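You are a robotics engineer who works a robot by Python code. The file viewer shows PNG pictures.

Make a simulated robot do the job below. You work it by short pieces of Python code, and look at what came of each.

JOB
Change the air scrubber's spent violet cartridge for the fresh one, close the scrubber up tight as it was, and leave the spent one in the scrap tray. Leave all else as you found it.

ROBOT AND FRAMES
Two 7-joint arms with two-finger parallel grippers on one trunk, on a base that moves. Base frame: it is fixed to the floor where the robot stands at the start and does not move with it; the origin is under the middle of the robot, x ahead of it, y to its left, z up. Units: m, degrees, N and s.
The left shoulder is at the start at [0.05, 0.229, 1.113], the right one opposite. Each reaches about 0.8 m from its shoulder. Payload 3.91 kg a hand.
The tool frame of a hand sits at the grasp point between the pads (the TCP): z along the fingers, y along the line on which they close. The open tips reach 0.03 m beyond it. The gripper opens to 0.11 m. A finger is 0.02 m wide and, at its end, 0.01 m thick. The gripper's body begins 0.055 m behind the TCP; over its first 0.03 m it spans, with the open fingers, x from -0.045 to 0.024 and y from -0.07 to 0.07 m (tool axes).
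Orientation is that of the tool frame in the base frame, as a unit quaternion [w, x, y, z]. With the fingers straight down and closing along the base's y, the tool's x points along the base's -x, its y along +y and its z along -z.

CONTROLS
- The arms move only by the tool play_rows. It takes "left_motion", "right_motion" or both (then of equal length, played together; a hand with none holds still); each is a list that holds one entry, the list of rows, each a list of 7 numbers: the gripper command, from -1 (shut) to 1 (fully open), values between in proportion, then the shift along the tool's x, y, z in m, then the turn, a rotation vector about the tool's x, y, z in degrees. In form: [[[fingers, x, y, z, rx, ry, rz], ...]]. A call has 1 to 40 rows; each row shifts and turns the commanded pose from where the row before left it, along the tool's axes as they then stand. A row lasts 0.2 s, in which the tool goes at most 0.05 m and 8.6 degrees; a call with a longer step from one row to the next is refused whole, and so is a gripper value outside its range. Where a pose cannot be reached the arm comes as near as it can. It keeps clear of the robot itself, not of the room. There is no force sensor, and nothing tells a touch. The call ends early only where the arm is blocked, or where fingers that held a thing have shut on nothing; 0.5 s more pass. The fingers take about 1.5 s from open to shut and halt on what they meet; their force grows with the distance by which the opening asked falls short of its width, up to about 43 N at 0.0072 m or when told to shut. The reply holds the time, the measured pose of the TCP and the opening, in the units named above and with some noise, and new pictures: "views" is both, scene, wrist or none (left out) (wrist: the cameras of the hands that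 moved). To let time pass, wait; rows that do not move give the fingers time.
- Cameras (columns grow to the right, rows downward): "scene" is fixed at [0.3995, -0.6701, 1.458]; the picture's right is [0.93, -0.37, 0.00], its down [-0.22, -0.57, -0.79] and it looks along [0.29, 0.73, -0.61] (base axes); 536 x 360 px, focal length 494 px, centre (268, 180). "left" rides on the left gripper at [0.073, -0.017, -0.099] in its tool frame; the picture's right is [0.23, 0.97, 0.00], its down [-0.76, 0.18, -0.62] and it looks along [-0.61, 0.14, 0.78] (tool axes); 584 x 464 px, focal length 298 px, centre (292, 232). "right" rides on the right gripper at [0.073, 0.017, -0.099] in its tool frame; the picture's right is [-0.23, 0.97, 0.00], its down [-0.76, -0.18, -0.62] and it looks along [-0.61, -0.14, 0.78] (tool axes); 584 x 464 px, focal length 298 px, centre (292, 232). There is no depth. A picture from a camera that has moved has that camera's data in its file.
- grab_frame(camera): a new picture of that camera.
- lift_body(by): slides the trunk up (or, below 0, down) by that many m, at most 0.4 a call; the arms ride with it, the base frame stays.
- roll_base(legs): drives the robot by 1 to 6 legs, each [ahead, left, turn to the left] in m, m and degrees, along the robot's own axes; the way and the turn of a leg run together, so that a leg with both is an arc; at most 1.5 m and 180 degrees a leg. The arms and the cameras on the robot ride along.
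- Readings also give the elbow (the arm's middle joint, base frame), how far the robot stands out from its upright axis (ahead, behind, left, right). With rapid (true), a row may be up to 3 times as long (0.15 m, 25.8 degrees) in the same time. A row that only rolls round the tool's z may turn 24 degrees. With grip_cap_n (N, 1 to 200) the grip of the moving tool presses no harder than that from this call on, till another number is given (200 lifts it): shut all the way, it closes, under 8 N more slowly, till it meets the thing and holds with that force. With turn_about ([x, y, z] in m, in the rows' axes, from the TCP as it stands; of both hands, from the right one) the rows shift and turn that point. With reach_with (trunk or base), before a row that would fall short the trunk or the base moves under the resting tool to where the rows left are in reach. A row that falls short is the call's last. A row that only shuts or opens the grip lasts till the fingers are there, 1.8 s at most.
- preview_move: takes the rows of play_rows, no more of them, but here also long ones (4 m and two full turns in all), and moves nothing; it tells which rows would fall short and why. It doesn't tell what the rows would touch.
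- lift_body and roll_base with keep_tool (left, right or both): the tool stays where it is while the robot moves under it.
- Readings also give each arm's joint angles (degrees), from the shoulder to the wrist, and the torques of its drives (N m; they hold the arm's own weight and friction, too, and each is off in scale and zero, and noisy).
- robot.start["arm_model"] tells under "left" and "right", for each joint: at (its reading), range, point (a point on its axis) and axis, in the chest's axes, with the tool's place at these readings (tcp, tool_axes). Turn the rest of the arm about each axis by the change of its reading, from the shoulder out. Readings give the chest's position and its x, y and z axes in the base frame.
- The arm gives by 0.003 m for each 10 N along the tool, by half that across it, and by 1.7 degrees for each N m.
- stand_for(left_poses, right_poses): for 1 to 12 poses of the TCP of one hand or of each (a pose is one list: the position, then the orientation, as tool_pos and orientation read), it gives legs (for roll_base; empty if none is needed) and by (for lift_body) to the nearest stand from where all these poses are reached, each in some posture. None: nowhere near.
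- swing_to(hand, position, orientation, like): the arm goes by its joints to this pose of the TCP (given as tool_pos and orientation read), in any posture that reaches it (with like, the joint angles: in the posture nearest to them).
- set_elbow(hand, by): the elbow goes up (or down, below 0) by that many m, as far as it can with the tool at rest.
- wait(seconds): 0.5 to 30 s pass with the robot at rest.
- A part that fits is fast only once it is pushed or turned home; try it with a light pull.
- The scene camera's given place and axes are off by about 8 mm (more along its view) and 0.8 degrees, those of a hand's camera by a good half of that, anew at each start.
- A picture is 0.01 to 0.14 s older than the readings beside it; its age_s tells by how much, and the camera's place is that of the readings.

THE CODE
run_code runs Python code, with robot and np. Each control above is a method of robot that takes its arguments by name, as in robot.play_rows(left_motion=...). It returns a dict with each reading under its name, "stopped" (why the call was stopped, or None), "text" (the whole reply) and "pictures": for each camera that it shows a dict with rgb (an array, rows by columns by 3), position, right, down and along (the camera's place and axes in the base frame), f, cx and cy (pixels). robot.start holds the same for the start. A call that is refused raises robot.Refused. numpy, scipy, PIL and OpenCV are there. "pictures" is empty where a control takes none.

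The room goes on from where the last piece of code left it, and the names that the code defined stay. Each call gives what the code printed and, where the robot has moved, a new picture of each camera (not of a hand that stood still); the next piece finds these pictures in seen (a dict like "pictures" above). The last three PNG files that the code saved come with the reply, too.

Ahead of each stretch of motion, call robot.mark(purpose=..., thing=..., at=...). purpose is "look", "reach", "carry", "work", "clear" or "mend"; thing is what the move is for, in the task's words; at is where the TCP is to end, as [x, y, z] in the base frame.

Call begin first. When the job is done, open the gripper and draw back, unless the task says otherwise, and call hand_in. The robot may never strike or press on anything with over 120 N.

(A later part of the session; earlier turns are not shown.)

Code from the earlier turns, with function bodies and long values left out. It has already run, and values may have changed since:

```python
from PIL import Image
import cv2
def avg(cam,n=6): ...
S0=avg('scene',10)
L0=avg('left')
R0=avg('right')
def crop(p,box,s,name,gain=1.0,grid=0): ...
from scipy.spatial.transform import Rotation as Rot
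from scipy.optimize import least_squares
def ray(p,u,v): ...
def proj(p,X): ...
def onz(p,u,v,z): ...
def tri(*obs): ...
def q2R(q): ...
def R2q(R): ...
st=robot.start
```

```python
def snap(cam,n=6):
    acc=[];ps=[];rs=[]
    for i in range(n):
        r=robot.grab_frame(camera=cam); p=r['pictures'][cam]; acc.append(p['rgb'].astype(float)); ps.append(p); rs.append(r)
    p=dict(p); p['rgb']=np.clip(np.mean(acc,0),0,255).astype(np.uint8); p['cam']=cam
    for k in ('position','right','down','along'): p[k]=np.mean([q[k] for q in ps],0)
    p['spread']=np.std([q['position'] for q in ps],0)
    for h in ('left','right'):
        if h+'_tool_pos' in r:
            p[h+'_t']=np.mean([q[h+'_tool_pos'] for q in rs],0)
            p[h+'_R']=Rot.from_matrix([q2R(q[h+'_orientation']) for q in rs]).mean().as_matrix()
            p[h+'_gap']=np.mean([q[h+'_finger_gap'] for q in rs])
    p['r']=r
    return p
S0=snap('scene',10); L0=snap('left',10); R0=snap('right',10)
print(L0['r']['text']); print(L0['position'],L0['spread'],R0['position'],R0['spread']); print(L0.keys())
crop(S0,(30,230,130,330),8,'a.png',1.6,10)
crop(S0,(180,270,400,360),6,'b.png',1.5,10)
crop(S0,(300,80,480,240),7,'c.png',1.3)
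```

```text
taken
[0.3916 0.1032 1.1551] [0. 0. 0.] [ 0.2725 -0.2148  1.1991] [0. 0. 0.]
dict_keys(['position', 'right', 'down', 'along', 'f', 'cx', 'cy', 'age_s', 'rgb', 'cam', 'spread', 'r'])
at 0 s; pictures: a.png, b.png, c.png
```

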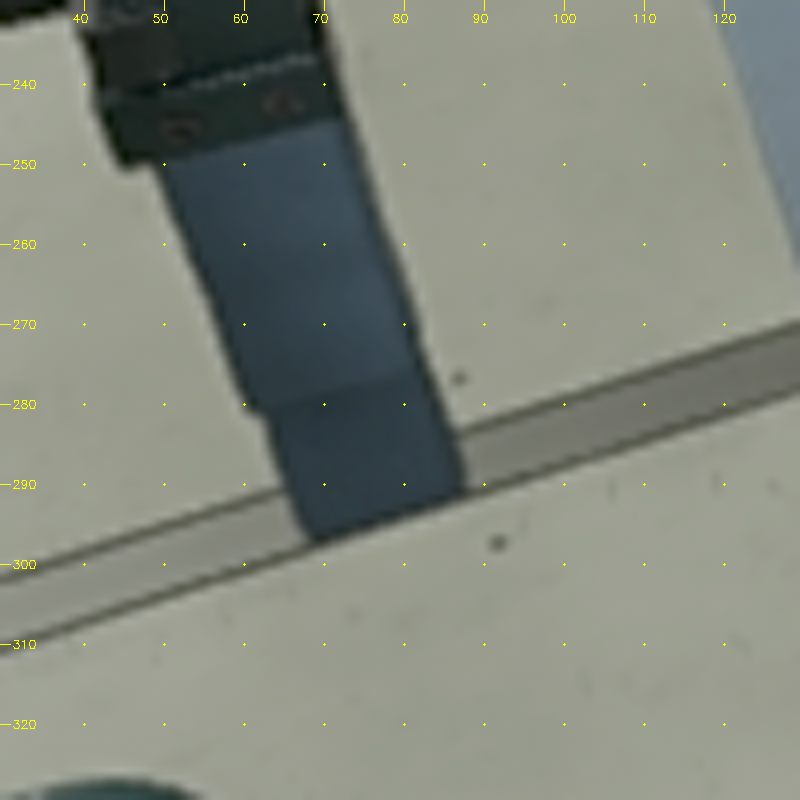

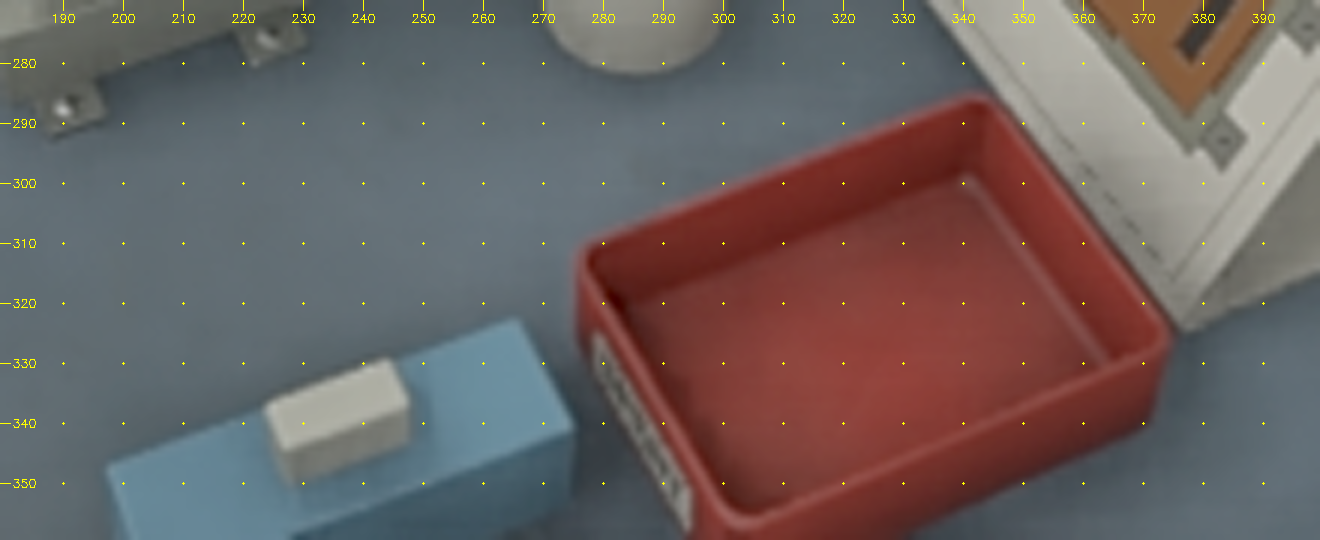

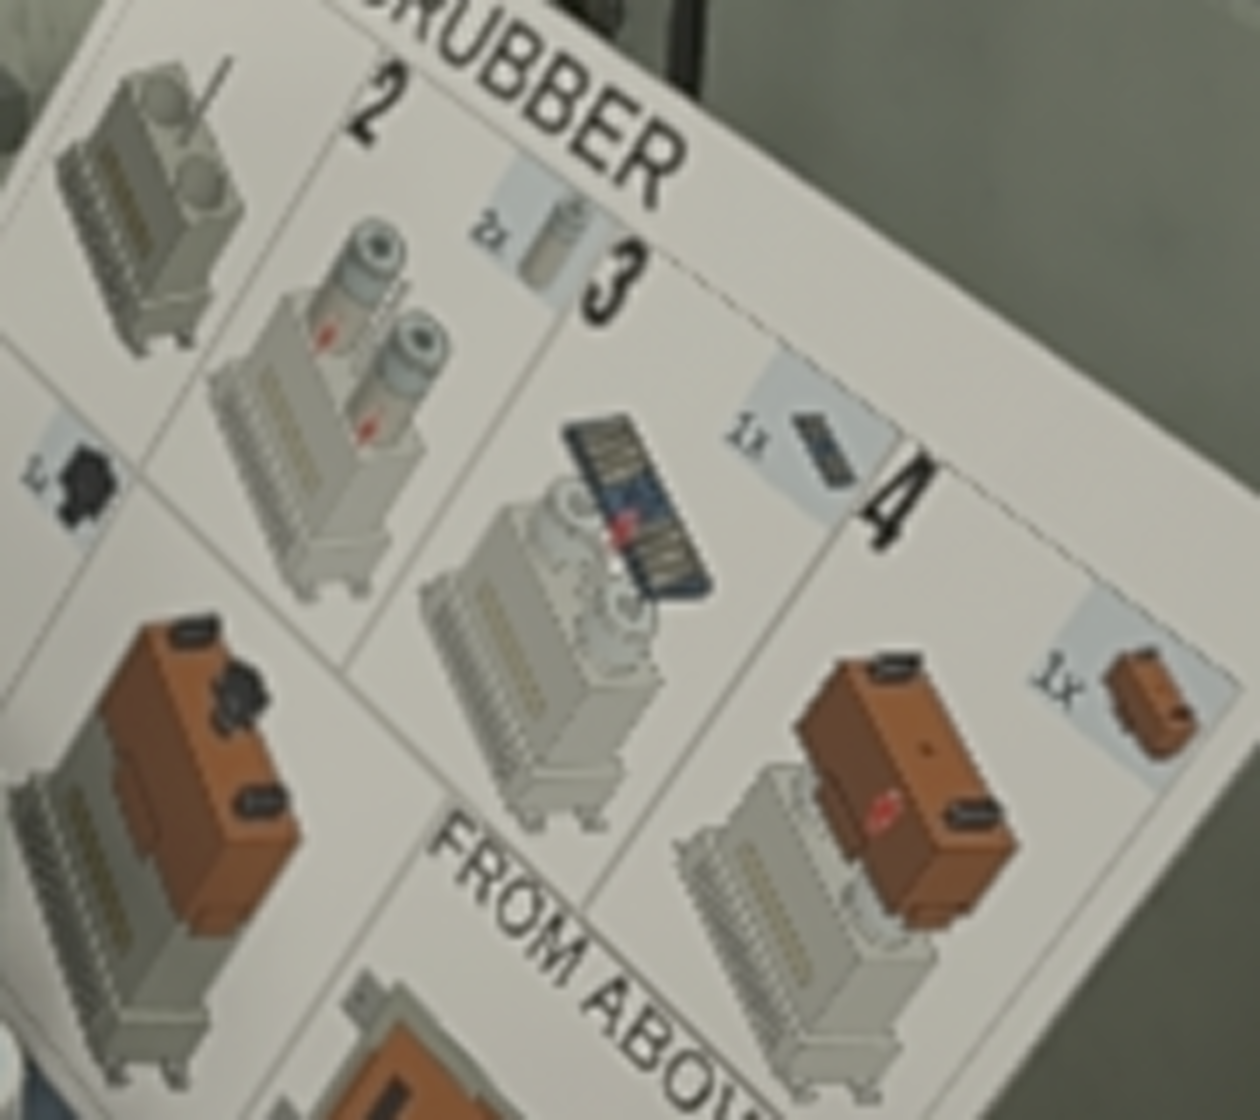

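```python
def attach(p,r):
    for h in ('left','right'):
        p[h+'_t']=np.array(r[h+'_tool_pos']); p[h+'_R']=q2R(r[h+'_orientation']); p[h+'_gap']=r[h+'_finger_gap']
    return p
for p in (S0,L0,R0): attach(p,st)
MOUNT={}
for h,p,s in (('left',L0,-1),('right',R0,1)):
    Rt=np.diag([-1.,1,-1])
    MOUNT[h]=(np.array([.073,.017*s,-.099]),np.array([[-s*.2278,.9737,0],[-.7614,-s*.1782,-.6233],[-.6069,-s*.142,.782]]).T)
    u,_,vt=np.linalg.svd(MOUNT[h][1]); MOUNT[h]=(MOUNT[h][0],u@vt)
def toolcam(h):
    t,R=MOUNT[h]; return dict(cam=h,position=t,right=R[:,0],down=R[:,1],along=R[:,2],f=297.9,cx=292.,cy=232.)
SN={'S0':S0,'L0':L0,'R0':R0,'TL':toolcam('left'),'TR':toolcam('right')}
PAR={}  # name:(init,sigma)
def par(n,v,s): PAR[n]=(np.atleast_1d(np.array(v,float)),np.atleast_1d(np.array(s,float))*np.ones(np.size(v)))
par('scene',[0]*7,[.005,.005,.009,.009,.009,.009,.004])
for h in ('left','right'): par(h,[0]*7,[.003,.003,.005,.006,.006,.006,.004])
def corr(p,V,name=None):
    c=V[p['cam']]; A=np.stack([p['right'],p['down'],p['along']],1)
    q=dict(p); q['position']=p['position']+A@c[:3]; A=A@Rot.from_rotvec(c[3:6]).as_matrix()
    if name and 'n_'+name in V:
        n=V['n_'+name]; q['position']=q['position']+n[:3]; A=Rot.from_rotvec(n[3:]).as_matrix()@A
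    q['right'],q['down'],q['along']=A.T; q['f']=p['f']*(1+c[6]); return q
OBS=[]
def ob(f,*o,s=0.7,tag=''):
    for sn,u,v in o: OBS.append((f,sn,u,v,s,tag))
def free(n,*o,s=0.7,z=None):
    X=tri(*[(SN[a],u,v) for a,u,v in o])[0]
    if z is None: par(n,X,1); ob(lambda V:V[n],*o,s=s,tag=n)
    else: par(n,X[:2],1); ob(lambda V:np.r_[V[n],z(V)],*o,s=s,tag=n)
V={}
def solve(show=1.5):
    global V,C
    names=list(PAR); x0=np.concatenate([PAR[n][0] for n in names]); sg=np.concatenate([PAR[n][1] for n in names])
    xs=np.concatenate([V[n] if n in V and len(V[n])==len(PAR[n][0]) else PAR[n][0] for n in names])
    def un(x):
        W={};i=0
        for n in names: k=len(PAR[n][0]); W[n]=x[i:i+k]; i+=k
        return W
    def res(x):
        W=un(x); Cc={k:corr(p,W,k) for k,p in SN.items()}
        return np.concatenate([(proj(Cc[sn],f(W))-[u,v])/s for f,sn,u,v,s,t in OBS]+[(x-x0)/sg])
    o=least_squares(res,xs,loss='soft_l1',f_scale=2,x_scale=np.minimum(sg,0.01))
    V=un(o.x); C={k:corr(p,V,k) for k,p in SN.items()}
    sd=un(np.sqrt(np.diag(np.linalg.inv(o.jac.T@o.jac))))
    for f,sn,u,v,s,t in OBS:
        e=proj(C[sn],f(V))-[u,v]
        if np.abs(e).max()>show: print(' res',t,sn,u,v,e.round(1))
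    print('cost',o.cost,len(OBS)); return sd
# fingertips
par('tip',[.01,.03,0],[.001,.002,.0007])
tp=lambda sx,sy:(lambda V:np.array([sx*V['tip'][0],sy*(.055+V['tip'][2]),V['tip'][1]]))
ob(tp(1,-1),('TL',165.5,149.5),('TR',175,206.5),s=1.2,tag='tip');ob(tp(-1,-1),('TL',166.5,189),('TR',190.5,237),s=1.5,tag='tip')
ob(tp(1,1),('TL',400.5,198),('TR',414,156.5),s=1.2,tag='tip');ob(tp(-1,1),('TL',384,228),('TR',414,195.5),s=1.5,tag='tip')
Rd=np.diag([-1.,1,-1]); tL=np.array([.4647,.121,1.0568]); tR=np.array([.3457,-.2322,1.0997])
to=lambda t,sx:(lambda V:t+Rd@np.array([sx*V['tip'][0],-.062,V['tip'][1]]))
ob(to(tL,1),('S0',132.3,134),s=1.2,tag='tipS');ob(to(tL,-1),('S0',144.7,131.5),s=1.2,tag='tipS')
ob(to(tR,1),('S0',68,298),s=2,tag='tipS');ob(to(tR,-1),('S0',88.5,291),s=2,tag='tipS')
par('scr',[.507,-.028,0],[1,1,.1]); par('zt',.825,1); par('cov',[.036,.078,.968,.915],1); par('bas',[.047,.09,.847],1); par('bolt',[.03,.097,.005],[1,1,.002])
def sp(V,x,y,z):
    c,s=np.cos(V['scr'][2]),np.sin(V['scr'][2]); return np.array([V['scr'][0]+c*x-s*y,V['scr'][1]+s*x+c*y,z])
cov=lambda sx,sy,k=2:(lambda V:sp(V,sx*V['cov'][0],sy*V['cov'][1],V['cov'][k]))
bas=lambda sx,sy:(lambda V:sp(V,sx*V['bas'][0],sy*V['bas'][1],V['bas'][2]))
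bolt=lambda sx,sy:(lambda V:sp(V,sx*V['bolt'][0],sy*V['bolt'][1],V['zt'][0]+V['bolt'][2]))
ob(cov(-1,1),('S0',148.7,160.5),('L0',182.5,135),tag='cov');ob(cov(1,1),('S0',188.3,150.2),('L0',187.5,226.5),tag='cov')
ob(cov(1,-1),('S0',219,201.5),('R0',458.5,285),tag='cov');ob(cov(-1,-1),('S0',174.3,213.7),tag='cov')
ob(cov(-1,1,3),('L0',203,109),tag='covb');ob(cov(-1,-1,3),('S0',178.5,241),tag='covb');ob(cov(1,-1,3),('S0',221.3,228),tag='covb')
ob(bas(-1,1),('S0',151.3,212.5),('L0',231,78.5),('R0',567.5,131.5),tag='bas');ob(bas(-1,-1),('S0',178.5,276),('L0',27.7,41.7),tag='bas')
ob(bas(1,-1),('S0',230.5,258.7),('R0',413,225),tag='bas');ob(bas(1,1),('L0',227.5,167.5),tag='bas')
ob(bolt(-1,-1),('S0',191,287.3),('R0',398,172.5),tag='bolt');ob(bolt(1,-1),('S0',225,275.3),('R0',401,208),tag='bolt')
ob(bolt(-1,1),('L0',243,91),tag='bolt');ob(bolt(1,1),('L0',239.5,146.5),tag='bolt')
free('fresh',('S0',286.5,230.6),('R0',400.8,303.3))
free('d1',('S0',205.4,154.7),('L0',326,230.3));free('d2',('S0',232.7,147),('L0',316.5,266.5));free('d3',('S0',213.3,143.6),('L0',344.8,251.8))
free('bx1',('S0',105.5,143.5),('L0',480.5,82));free('bx2',('S0',158.5,86.2),('L0',561,267.3));free('bx3',('S0',109.5,138.5),('L0',487,103))
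free('bl1',('S0',129.5,192.7),('L0',311,64),z=lambda V:V['zt'][0]+V['hb'][0]);par('hb',.027,1)
free('bl2',('S0',125.3,183.3),('L0',348,71),z=lambda V:V['zt'][0]+V['hb'][0])
free('bl3',('S0',120,165.7),('L0',415,87),z=lambda V:V['zt'][0]+V['hb'][0])
free('bl4',('S0',197,347.3),('R0',298,187.7),z=lambda V:V['zt'][0]+V['hb'][0])
free('bl5',('S0',265.7,322.3),('R0',314.3,247),z=lambda V:V['zt'][0]+V['hb'][0])
free('bl6',('S0',275,340.5),('R0',292,251),z=lambda V:V['zt'][0]+V['hb'][0])
free('g1',('S0',215.3,156.3),('L0',199,249.5),s=1);free('g2',('S0',247,206.5),('L0',20,226),('R0',447,292),s=1)
sd=solve()
for k in V: print(k,V[k],sd[k])
```

```text
res tipS S0 68 298 [-0.4 -1.8]
cost 14.151100591507127 67
scene [-0.0002 -0.0067 -0.0014  0.0084  0.0082  0.0055 -0.0003] [0.0024 0.0028 0.004  0.0032 0.0029 0.0034 0.0037]
left [ 0.0035 -0.0013  0.0019  0.0044 -0.0037  0.0045 -0.0009] [0.0007 0.0012 0.002  0.0034 0.0037 0.0027 0.0038]
right [-0.0001 -0.0056  0.0057  0.0049 -0.     -0.0051  0.0014] [0.0006 0.0013 0.002  0.0031 0.0034 0.0027 0.0038]
tip [0.0098 0.0283 0.0007] [0.0003 0.0018 0.0005]
scr [ 0.5113 -0.0193  0.0559] [0.0009 0.0006 0.0034]
zt [0.8194] [0.0033]
cov [0.0358 0.0772 0.9726 0.9169] [0.0003 0.0004 0.0022 0.0025]
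bas [0.0452 0.0871 0.8501] [0.0004 0.0004 0.0024]
bolt [0.03   0.0961 0.005 ] [0.0004 0.0006 0.002 ]
fresh [ 0.6468 -0.1398  0.9165] [0.0022 0.0014 0.0029]
d1 [0.6064 0.1999 0.8579] [0.002  0.0017 0.0034]
d2 [0.6705 0.2056 0.8582] [0.0024 0.0019 0.0034]
d3 [0.635  0.2346 0.8587] [0.0023 0.0021 0.0035]
bx1 [0.4096 0.2635 0.8956] [0.0011 0.0025 0.004 ]
bx2 [0.5699 0.4826 0.8959] [0.0032 0.0076 0.0052]
bx3 [0.4219 0.2765 0.8981] [0.0011 0.0028 0.0041]
bl1 [0.4327 0.1336] [0.001  0.0009]
hb [0.0355] [0.0024]
bl2 [0.4306 0.1673] [0.001 0.001]
bl3 [0.4295 0.232 ] [0.0011 0.0013]
bl4 [ 0.4621 -0.2511] [0.0013 0.0011]
bl5 [ 0.567  -0.2486] [0.0017 0.0013]
bl6 [ 0.5676 -0.2826] [0.0017 0.0014]
g1 [0.5917 0.0633 0.9445] [0.0019 0.001  0.0028]
g2 [ 0.5981 -0.0911  0.9447] [0.0014 0.001  0.0024]
at 0 s; pictures: none, as the robot has not moved
```

```python
def ortho(p,z,xr,yr,res,name=None,gain=1.3,grid=0.05):
    xs=np.arange(xr[1],xr[0],-res); ys=np.arange(yr[1],yr[0],-res)
    X,Y=np.meshgrid(xs,ys,indexing='ij'); uv=proj(p,np.stack([X,Y,np.full_like(X,z)],-1)).astype(np.float32)
    a=np.clip(255*(p['rgb']/255.)**(1/gain),0,255).astype(np.uint8)
    im=cv2.remap(a,uv[...,0],uv[...,1],cv2.INTER_CUBIC)
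    for x in np.arange(np.ceil(xr[0]/grid)*grid,xr[1],grid):
        r=int(round((xr[1]-x)/res)); cv2.putText(im,'%.2f'%x,(0,r+4),0,0.4,(255,255,0),1)
        for y in np.arange(np.ceil(yr[0]/grid)*grid,yr[1],grid):
            c=int(round((yr[1]-y)/res)); cv2.circle(im,(c,r),1,(255,255,0),-1); cv2.putText(im,'%.2f'%y,(c-15,12),0,0.4,(255,255,0),1)
    if name: Image.fromarray(im).save(name)
    return im
def over(p,box,s,name,curves,gain=1.3,grid=20):
    crop(p,box,s,name,gain,grid); im=np.array(Image.open(name))
    for i,c in enumerate(curves):
        uv=(proj(p,np.array(c))-box[:2]+0.5)*s-0.5
        col=[(255,0,0),(0,255,0),(0,255,255),(255,0,255)][i%4]
        if len(uv)==1: cv2.circle(im,tuple(int(a) for a in uv[0]),3,col,1)
        else: cv2.polylines(im,[np.round(uv*16).astype(np.int32)],False,col,1,cv2.LINE_AA,4)
    Image.fromarray(im).save(name)
def circ(c,r,z): 
    a=np.linspace(0,2*np.pi,49); return np.stack([c[0]+r*np.cos(a),c[1]+r*np.sin(a),np.full_like(a,z)],1)
def rect(hx,hy,z,ox=0,oy=0): return [sp(V,ox+a*hx,oy+b*hy,z) for a,b in ((1,1),(1,-1),(-1,-1),(-1,1),(1,1))]
ortho(C['S0'],.8194,(.35,.85),(-.4,.35),.0006,'a.png',1.5)
c=V['scr'][:2]
cs=[circ(c,.019,1.003),circ(c,.009,.9726),rect(.0358,.0772,.9726),rect(.018,.005,.984,0,-.057),rect(.018,.005,.984,0,.057)]
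over(C['S0'],(140,140,230,220),12,'b.png',cs,1.8,10)
over(C['L0'],(0,120,200,240),6,'c.png',cs,1.6)
print(onz(C['S0'],377,325,.8194),onz(C['R0'],309,329,.8194),onz(C['S0'],300,226,.8194))
print('table edge',onz(C['L0'],290,2,.8194),onz(C['L0'],580,65,.8194),onz(C['R0'],350,127,.8194),onz(C['R0'],100,197,.8194))
for z in (1.05,1.08,1.1,1.12): print(onz(C['S0'],497,163,z),onz(C['S0'],332,49,z))
```

```text
[ 0.735  -0.2933  0.8194] [ 0.825  -0.3048  0.8194] [ 0.7195 -0.0444  0.8194]
table edge [0.3949 0.1059 0.8194] [0.3795 0.3965 0.8194] [ 0.4124 -0.1737  0.8194] [ 0.4331 -0.5397  0.8194]
[ 0.9254 -0.2524  1.05  ] [0.8992 0.204  1.05  ]
[ 0.8874 -0.2825  1.08  ] [0.8631 0.1409 1.08  ]
[ 0.8621 -0.3025  1.1   ] [0.839  0.0988 1.1   ]
[ 0.8367 -0.3225  1.12  ] [0.8149 0.0568 1.12  ]
at 0 s; pictures: a.png, b.png, c.png
```

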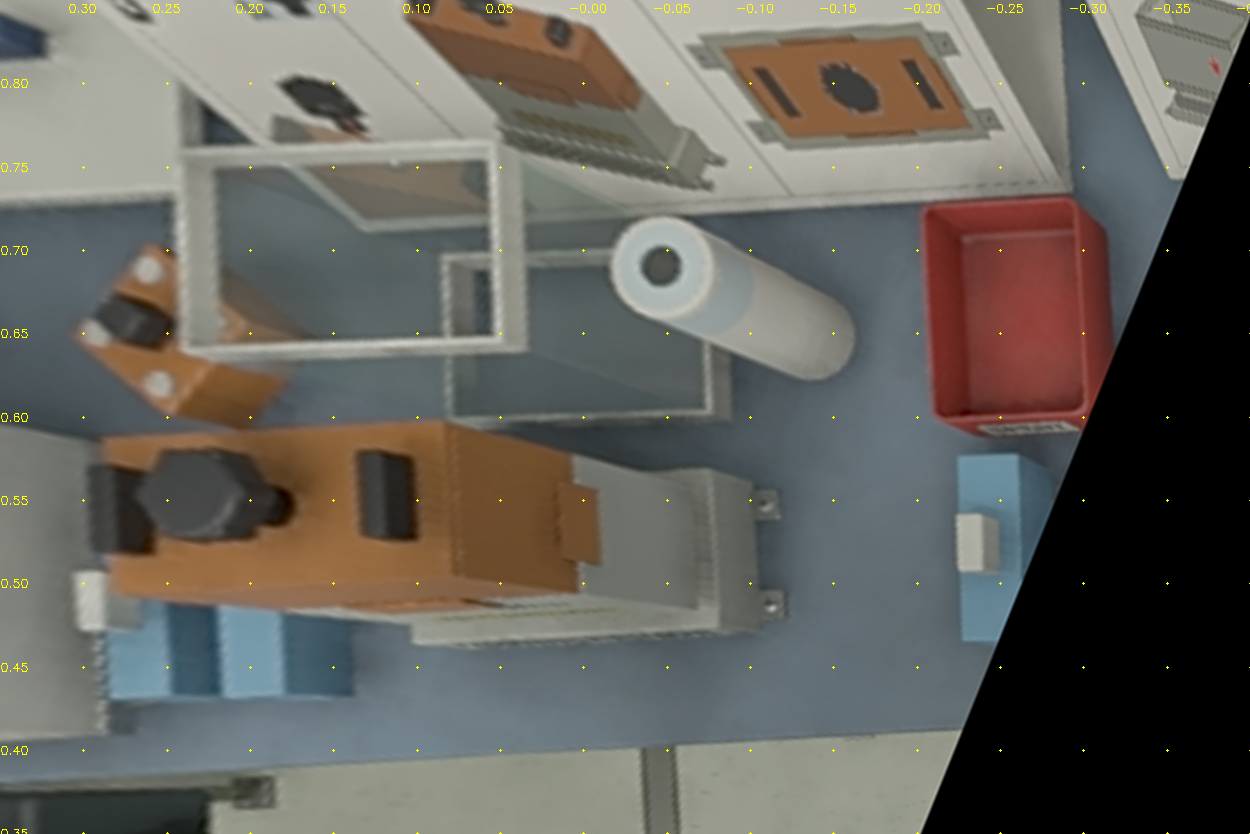

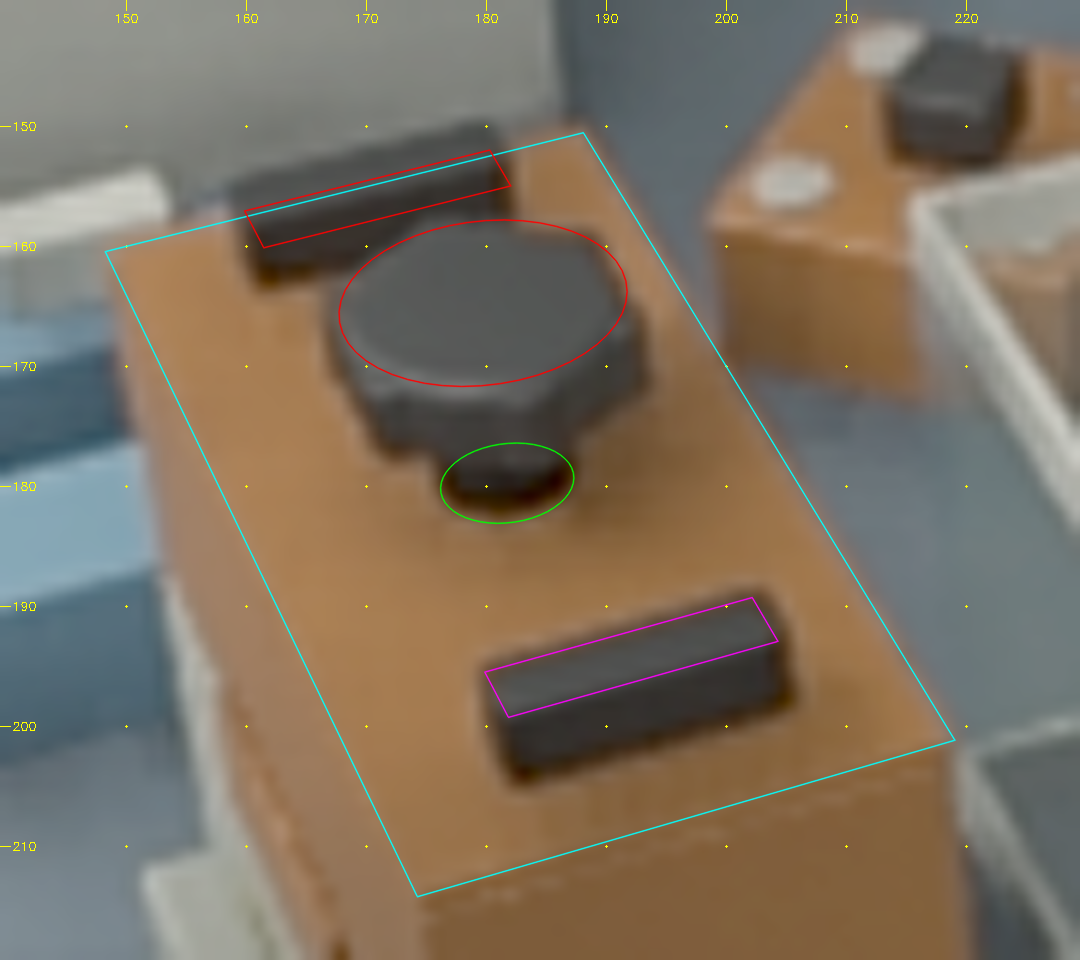

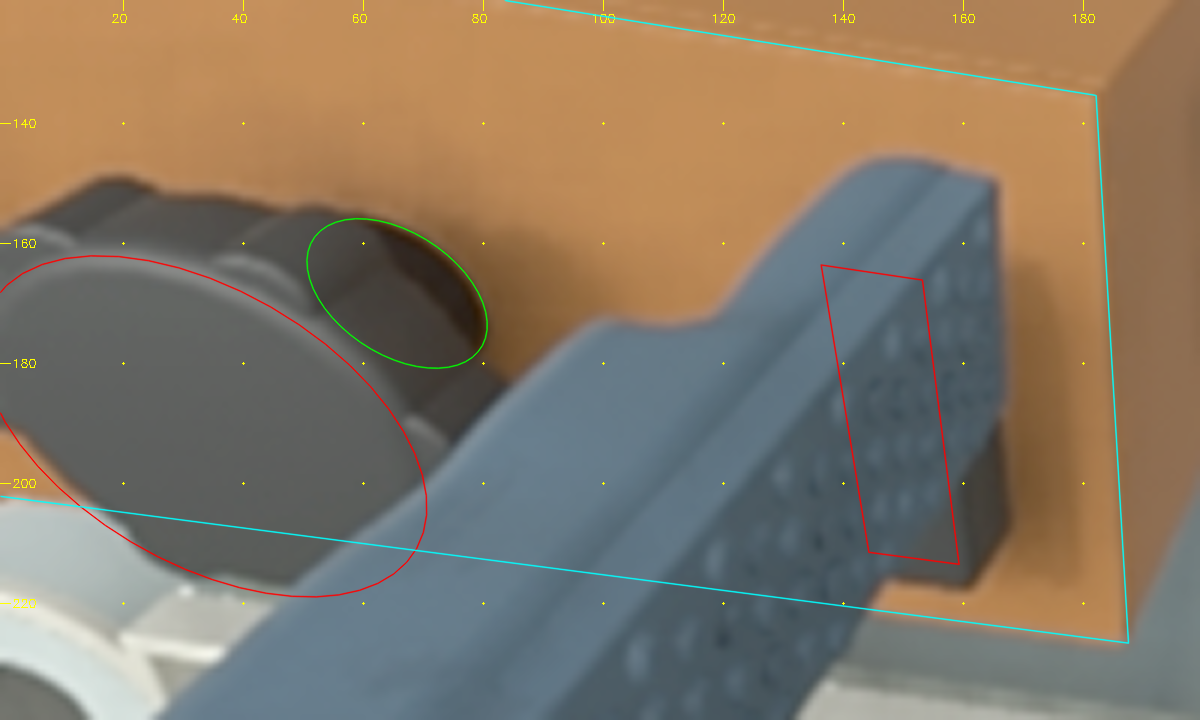

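```python
ims=[ortho(C[k],1.002,(c[0]-.03,c[0]+.03),(c[1]-.03,c[1]+.03),.00012,None,2.0,0.01) for k in ('S0','L0','R0')]
Image.fromarray(np.hstack(ims)).save('a.png')
def Ry(th): return Rot.from_euler('z',th,degrees=True).as_matrix()@Rd
def yaw(R): return np.degrees(np.arctan2(-R[1,0],-R[0,0]))
def g(w): return float(np.clip(w/.055-1,-1,1))
CMD={'left':dict(p=tL.copy(),th=0.05,g=1.),'right':dict(p=tR.copy(),th=0.,g=1.)}
def mkrows(s,pts):
    rows=[];p=s['p'];th=s['th']
    for q,t,gg in pts:
        d=Ry(th).T@(np.array(q)-p); rows.append([float(gg),*map(float,d),0.,0.,float(-(t-th))]); p=np.array(q);th=t
    return rows
def line(s,q,th=None,gg=None,step=.035,dth=8.,n=None):
    q=np.array(q,float); th=s['th'] if th is None else th; gg=s['g'] if gg is None else gg
    n=n or max(1,int(np.ceil(np.linalg.norm(q-s['p'])/step-1e-6)),int(np.ceil(abs(th-s['th'])/dth-1e-6)))
    return [(s['p']+(q-s['p'])*i/n,s['th']+(th-s['th'])*i/n,gg) for i in range(1,n+1)]
def end(pts): return dict(p=np.array(pts[-1][0]),th=pts[-1][1],g=pts[-1][2])
for th0 in (-60,-40,-20):
    pts=line(CMD['left'],[c[0],c[1],1.057],th0,n=1); pts+=line(end(pts),[c[0],c[1],1.01],n=1); pts+=line(end(pts),[c[0],c[1],1.01],th0+380,n=19)
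    r=robot.preview_move(left_motion=[mkrows(CMD['left'],pts)]); print(th0,r['text'])
```

```text
-60 left hand would fall short: row 1, 2, 21 (row 1: joint 7 at its end (1 is at the shoulder); short by 0.012 m and 5.0 degrees; another posture of the arm reaches the last pose; with reach_with the robot looks for a place from which the rows are in reach)
-40 left hand would fall short: row 20, 21 (row 20: joint 3, 7 at its end (1 is at the shoulder); short by 0.001 m and 6.0 degrees; another posture of the arm reaches the last pose; with reach_with the robot looks for a place from which the rows are in reach)
-20 left hand would fall short: row 19, 20, 21 (row 19: joint 3, 7 at its end (1 is at the shoulder); short by 0.001 m and 6.0 degrees; another posture of the arm reaches the last pose; with reach_with the robot looks for a place from which the rows are in reach)
at 0 s; pictures: scene, a.png
```

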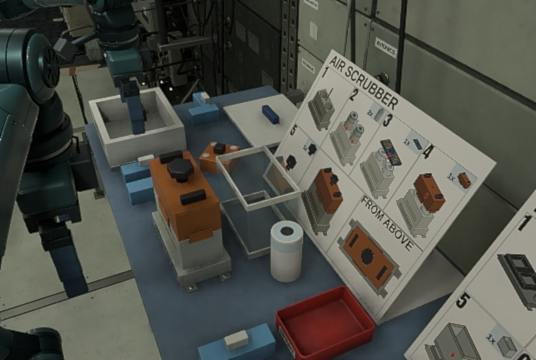

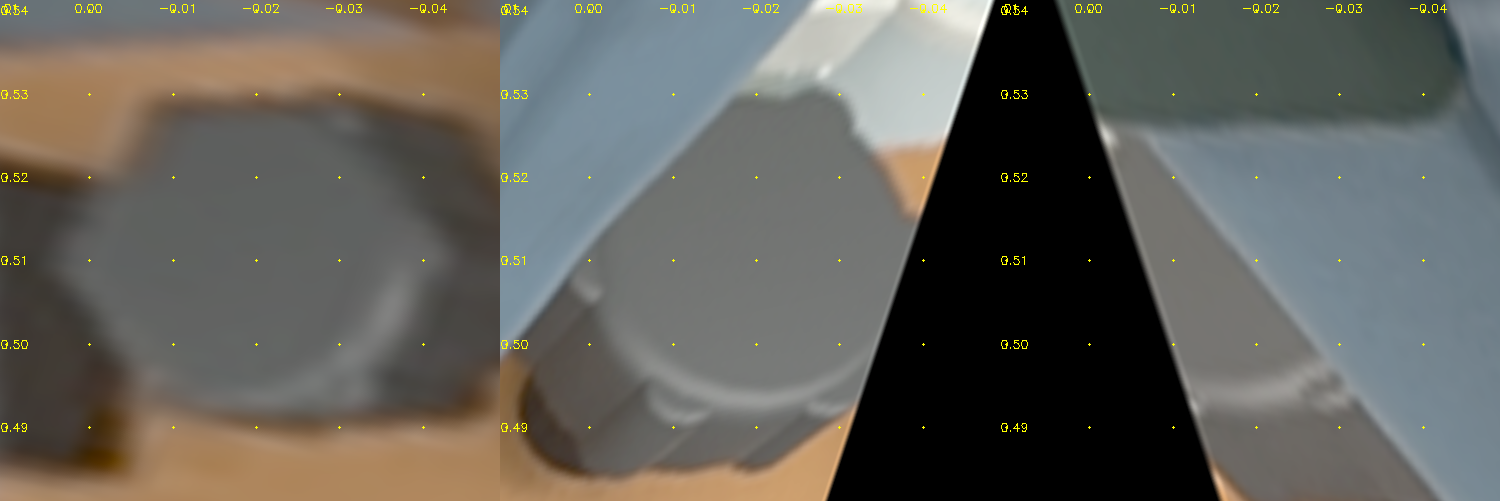

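```python
LAST=st; LOG=[]
def rep(r,hs):
    for h in hs:
        R=q2R(r[h+'_orientation'])
        print(h,'t',r['t'],'pos',r[h+'_tool_pos'],'err mm',((np.array(r[h+'_tool_pos'])-CMD[h]['p'])*1e3).round(1),'yaw %.1f (%.1f)'%(yaw(R),CMD[h]['th']),'tilt',np.degrees(R[:2,2]).round(1),'gap',r[h+'_finger_gap'],'\n   q',r[h+'_joint angles'],'tq',r[h+'_joint torques'])
    if r['stopped']: print('STOPPED',r['stopped'],r['text'])
def play(left=None,right=None,**kw):
    global LAST
    m={h:list(p) for h,p in (('left',left),('right',right)) if p}
    n=max(len(p) for p in m.values())
    for h in m: m[h]+= [m[h][-1]]*(n-len(m[h]))
    r=robot.play_rows(**{h+'_motion':[mkrows(CMD[h],p)] for h,p in m.items()},**kw)
    for h,p in m.items(): CMD[h]=end(p)
    LAST=r; LOG.append(({h:dict(CMD[h]) for h in CMD},r)); rep(r,m); return r
def take(name,cam,n=5):
    p=attach(snap(cam,n),LAST); p['cmd']={h:dict(CMD[h]) for h in CMD}; SN[name]=p
    if cam!='scene': par('n_'+name,[0]*6,[.0005]*3+[.001]*3)
    C[name]=corr(p,V); return C[name]
robot.mark(purpose='reach',thing="the scrubber's knob",at=[float(c[0]),float(c[1]),1.01])
r=play(left=line(CMD['left'],[c[0],c[1],1.055],-27,g(.07),step=.03))
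p=take('L1','left'); take('S1','scene')
cs=[circ(c,.018,1.002),circ(c,.009,.9726),rect(.0358,.0772,.9726),rect(.0452,.0871,.8501)]
over(p,(80,0,520,330),3,'a.png',cs,1.4)
print(r['text'])
```

```text
left t 1.5 pos [0.5127, -0.0195, 1.0552] err mm [ 1.4 -0.2  0.2] yaw -27.1 (-27.0) tilt [-0.2  0.2] gap 0.07 
   q [103.7, 3.4, -86.2, 62.8, -79.7, 100.4, -146.4] tq [17.64, 1.78, 4.89, -1.19, 0.07, 0.06, -0.12]
t: 1.5
left_tool_pos: [0.5127, -0.0195, 1.0552]
left_orientation: [-0.002, 0.234, 0.972, 0.001]
left_finger_gap: 0.07
left_joint angles: [103.7, 3.4, -86.2, 62.8, -79.7, 100.4, -146.4]
left_joint torques: [17.64, 1.78, 4.89, -1.19, 0.07, 0.06, -0.12]
left_elbow: [0.3517, 0.2287, 1.1883]
right_tool_pos: [0.3458, -0.2321, 1.0992]
right_orientation: [0.0, 0.0, 1.0, 0.0]
right_finger_gap: 0.1102
right_joint angles: [100.7, 56.2, -65.9, 118.9, -67.1, 115.2, -110.8]
right_joint torques: [9.36, -0.86, 5.6, -1.73, -0.05, -0.03, 0.09]
right_elbow: [0.2312, -0.4784, 1.1547]
left joints allow a turn about the tool's z of: [20.0, -340.0]
trunk travel left (down, up): [-0.333, 0.17]
robot x, y, heading: [-0.0, -0.0009, 0.2]
stands out: [0.56, 0.295, 0.295, 0.544]
chest position: [-0.0009, -0.0008, 1.1124]
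chest axes: [[1.0, 0.0001, 0.0], [-0.0001, 1.0, -0.0002], [0.0, 0.0002, 1.0]]
at 2 s; pictures: scene, left, a.png
```

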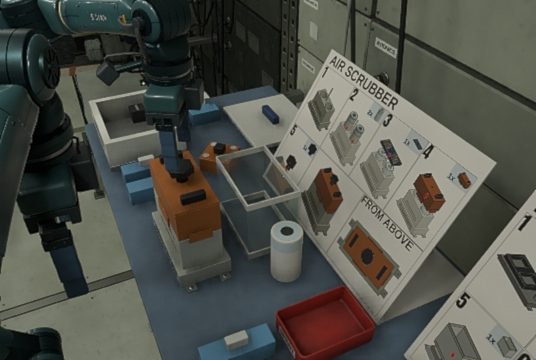

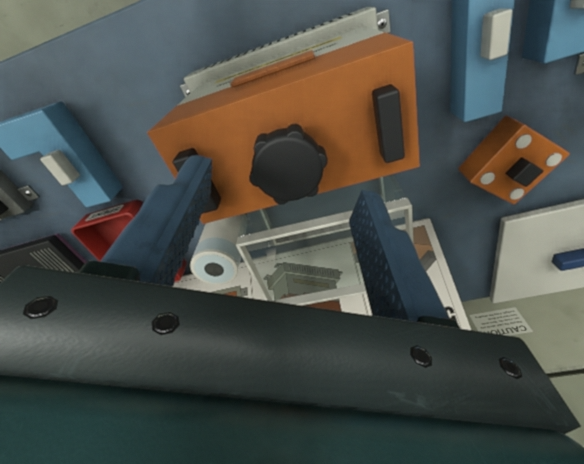

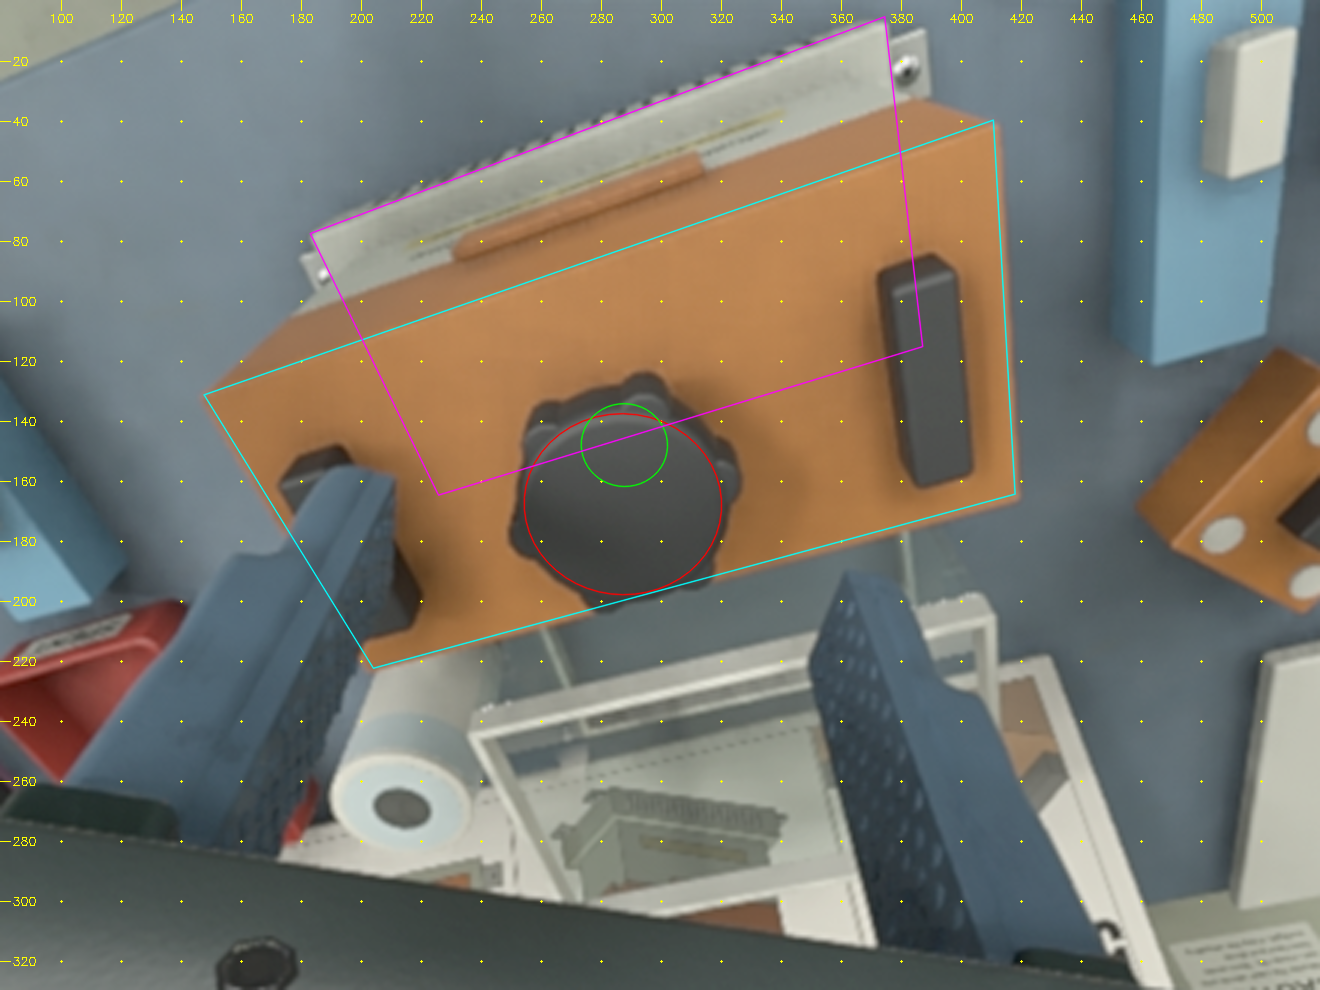

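```python
def px(box,s): return lambda X,Y:(box[0]+(X+.5)/s-.5,box[1]+(Y+.5)/s-.5)
f=px((80,0),3)
ob(cov(-1,1),('L1',*f(998,123)),tag='cov');ob(cov(1,1),('L1',*f(1019,499)),tag='cov');ob(cov(-1,-1),('L1',*f(202,398)),tag='cov');ob(cov(1,-1),('L1',*f(372,673)),tag='cov')
ob(cov(-1,1,3),('L1',*f(916,98)),tag='covb');ob(bas(-1,1),('L1',*f(886,21)),tag='bas');ob(bas(-1,-1),('L1',*f(311,235)),tag='bas');ob(bolt(-1,1),('L1',*f(906,70)),tag='bolt')
ob(lambda V:V['fresh'],('L1',*f(402,808)),tag='fresh');ob(lambda V:V['g2'],('L1',*f(470,730)),s=1,tag='g2');ob(lambda V:V['g1'],('L1',*f(995,611)),s=1,tag='g1')
ob(lambda V:np.r_[V['bl5'],V['zt']+V['hb']],('L1',*f(94,597)),tag='bl5');ob(lambda V:np.r_[V['bl6'],V['zt']+V['hb']],('L1',*f(16,622)),tag='bl6')
par('n_L0',[0]*6,[.0005]*3+[.001]*3);par('n_R0',[0]*6,[.0005]*3+[.001]*3)
sd=solve()
for k in ('left','right','scene','tip','scr','zt','cov','bas','fresh','n_L1'): print(k,V[k],sd[k])
def camtool(p):
    t,M=MOUNT[p['cam']]; A=np.stack([p['right'],p['down'],p['along']],1); R=A@M.T; return p['position']-R@t,yaw(R)
print(camtool(SN['L1']))
c=V['scr'][:2].copy()
ortho(C['L1'],1.002,(c[0]-.03,c[0]+.03),(c[1]-.03,c[1]+.03),.0001,'a.png',2.0,0.01);
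def fk(h,r):
    m=robot.start['arm_model'][h]; q=np.array(r[h+'_joint angles'])-m['at']; p=np.array(m['tcp']); R=np.array(m['tool_axes']).T
    for i in range(6,-1,-1):
        Q=Rot.from_rotvec(np.radians(q[i])*np.array(m['axis'][i])).as_matrix(); p=m['point'][i]+Q@(p-m['point'][i]); R=Q@R
    A=np.array(r['chest axes']).T
    return np.array(r['chest position'])+A@p,yaw(A@R)
print(fk('left',LAST))
```

```text
res tipS S0 68 298 [-0.6 -1.6]
cost 19.345514110840327 80
left [ 0.0034 -0.0011  0.0025  0.0061 -0.003   0.0029 -0.0011] [0.0005 0.0012 0.0018 0.0025 0.0027 0.0023 0.0035]
right [-0.0001 -0.0058  0.006   0.0036  0.0001 -0.0041  0.0012] [0.0006 0.0013 0.002  0.0032 0.0033 0.0026 0.0037]
scene [ 0.     -0.0074 -0.0018  0.0078  0.0082  0.0053  0.0001] [0.0024 0.0028 0.0039 0.0031 0.0028 0.0031 0.0037]
tip [0.0098 0.0283 0.0005] [0.0003 0.0018 0.0005]
scr [ 0.5116 -0.0193  0.0557] [0.0008 0.0005 0.003 ]
zt [0.8198] [0.0032]
cov [0.0358 0.0774 0.973  0.9175] [0.0002 0.0003 0.0021 0.0023]
bas [0.0452 0.0871 0.8502] [0.0003 0.0004 0.0024]
fresh [ 0.6469 -0.1401  0.9172] [0.0015 0.001  0.0025]
n_L1 [-0.0003 -0.0001 -0.0002 -0.0001  0.0004  0.0003] [0.0004 0.0004 0.0004 0.0009 0.001  0.001 ]
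(array([ 0.5114, -0.0202,  1.0543]), np.float64(-27.200025563470746))
(array([ 0.5111, -0.0205,  1.054 ]), np.float64(-27.184125822867863))
at 2 s; pictures: a.png
```

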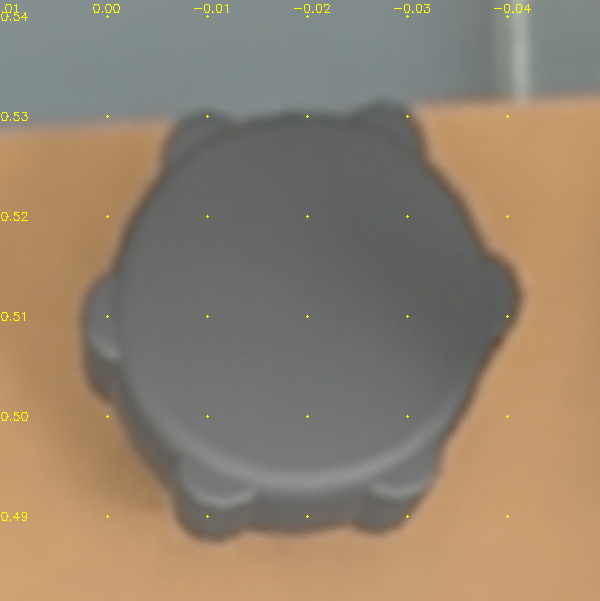

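```python
CMD['left']['p']=CMD['left']['p']+[0,-.0009,-.0007]; CMD['left']['th']-=0.1
CMD['right']['p']=camtool(R0)[0]
_rep=rep
def rep(r,hs):
    _rep(r,hs)
    for h in hs:
        p=dict(robot.grab_frame(camera=h)['pictures'][h]); p['cam']=h; t,y=camtool(p)
        print('   cam-pose',t,'err',((t-CMD[h]['p'])*1e3).round(1),'dyaw %.2f'%((y-CMD[h]['th']+180)%360-180),'fk err',((fk(h,r)[0]-CMD[h]['p'])*1e3).round(1))
ZK=1.009
pts=line(CMD['left'],[c[0],c[1],ZK],-26.8,g(.06),n=3); pts+=line(end(pts),pts[-1][0],gg=-1)
r=play(left=pts)
p=take('L2','left'); s=take('S2','scene')
over(p,(120,60,480,330),3,'a.png',[circ(c,.019,1.003),rect(.0358,.0774,.973)],1.4)
crop(s,(140,120,230,220),9,'b.png',1.8,10)
```

```text
left t 3.2 pos [0.5102, -0.0186, 1.0095] err mm [-1.4  0.7  0.5] yaw -26.7 (-26.8) tilt [-0.1  0. ] gap 0.0392 
   q [99.5, 5.0, -88.2, 66.8, -82.2, 96.2, -144.4] tq [17.27, 2.9, 4.62, -1.19, -0.12, 0.2, -0.01]
   cam-pose [ 0.5118 -0.0179  1.0079] err [ 0.2  1.4 -1.1] dyaw -0.01 fk err [-1.  -0.7 -0.1]
at 3 s; pictures: scene, left, a.png, b.png
```

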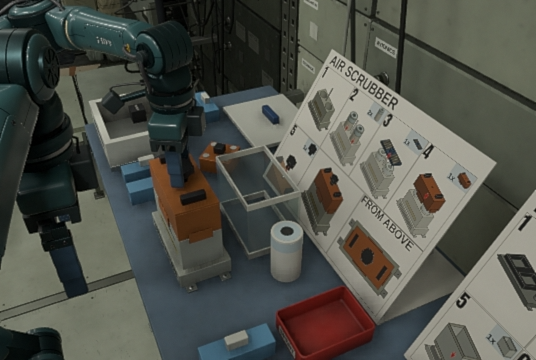

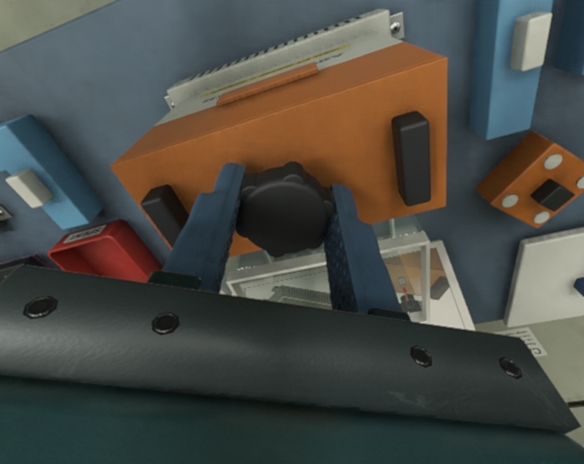

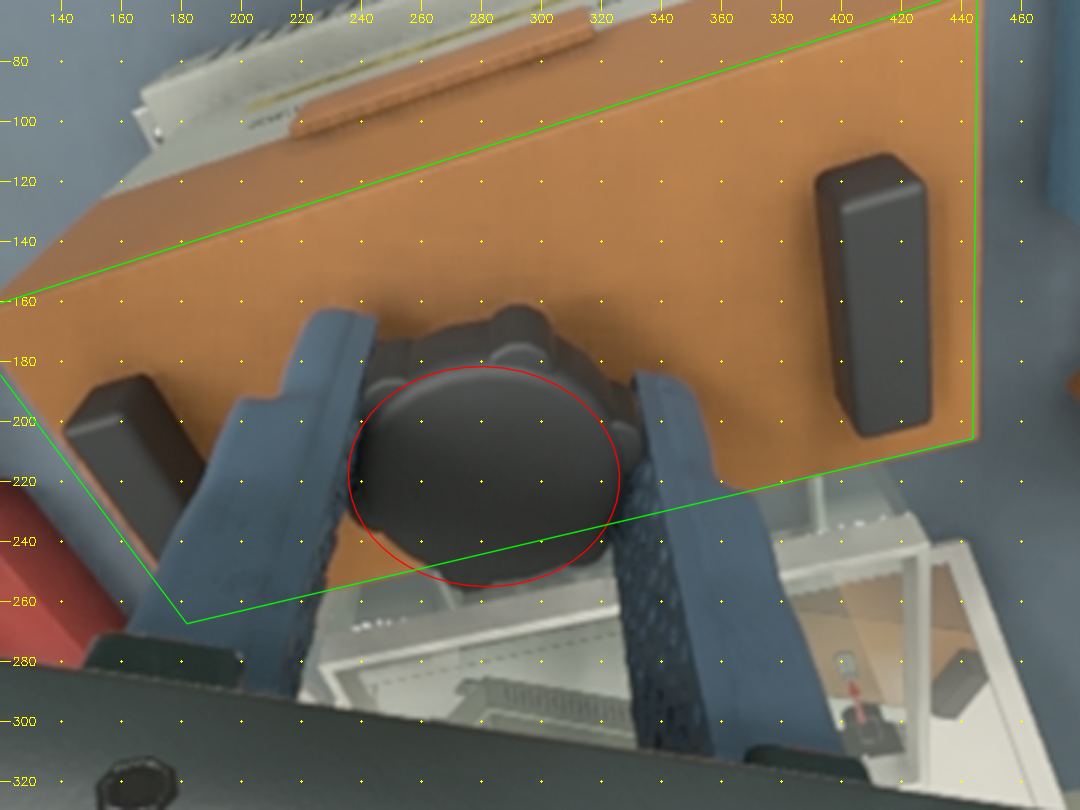

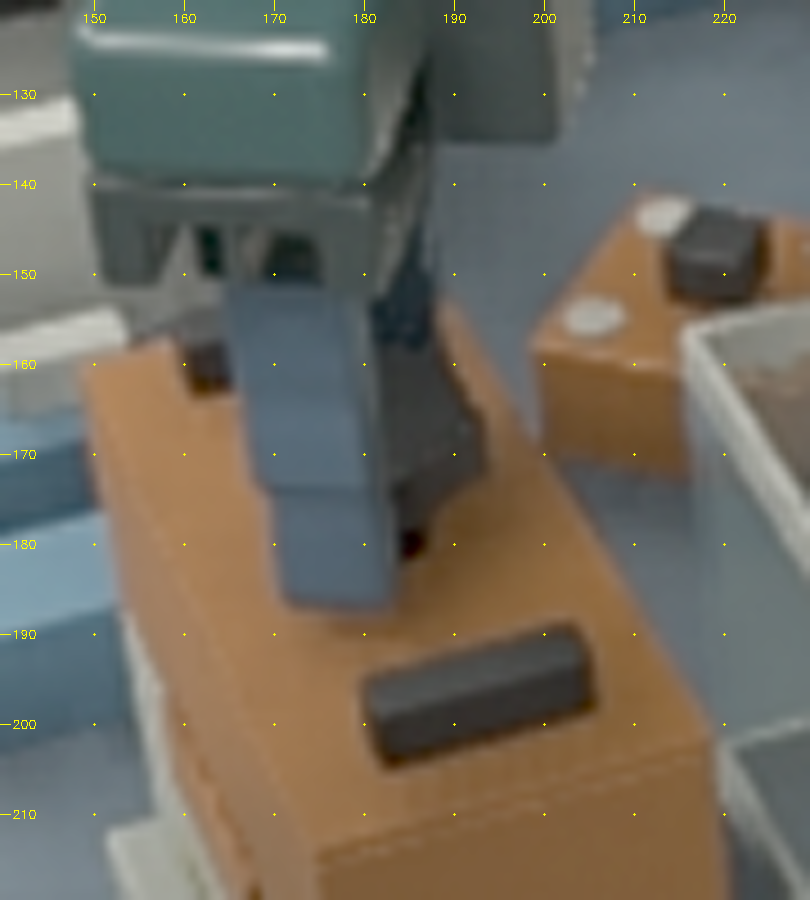

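```python
def cmdcam(p):
    h=p['cam']; s=p['cmd'][h]; t,M=MOUNT[h]; R=Ry(s['th']); A=R@M
    p['raw']={k:p[k] for k in ('position','right','down','along')}
    p['position']=s['p']+R@t; p['right'],p['down'],p['along']=A.T
def take(name,cam,n=5):
    p=attach(snap(cam,n),LAST); p['cmd']={h:dict(CMD[h]) for h in CMD}; SN[name]=p
    if cam!='scene': cmdcam(p)
    C[name]=corr(p,V); return C[name]
def use(name): par('n_'+name,[0]*6,[.0005]*3+[.0015]*3)
cmdcam(SN['L2'])
robot.mark(purpose='work',thing="unscrew the scrubber's knob",at=[float(c[0]),float(c[1]),1.012])
r=play(left=line(CMD['left'],[c[0],c[1],ZK+.0008],-26.8+120,n=7))
p=take('L3','left'); s=take('S3','scene')
over(p,(100,0,500,330),3,'a.png',[circ(c,.019,1.004),rect(.0358,.0774,.973)],1.4)
```

```text
left t 5.1 pos [0.5116, -0.0197, 1.0098] err mm [-0.  -0.4  0. ] yaw 93.1 (93.2) tilt [-0.1 -0.2] gap 0.0392 
   q [103.1, 4.9, -93.9, 66.7, -76.8, 92.5, -25.2] tq [17.62, 3.79, 4.47, -1.08, 0.07, 0.52, 0.03]
   cam-pose [ 0.5133 -0.0214  1.0094] err [ 1.7 -2.1 -0.4] dyaw -0.14 fk err [ 0.5 -0.9 -1.3]
at 5 s; pictures: scene, left, a.png
```

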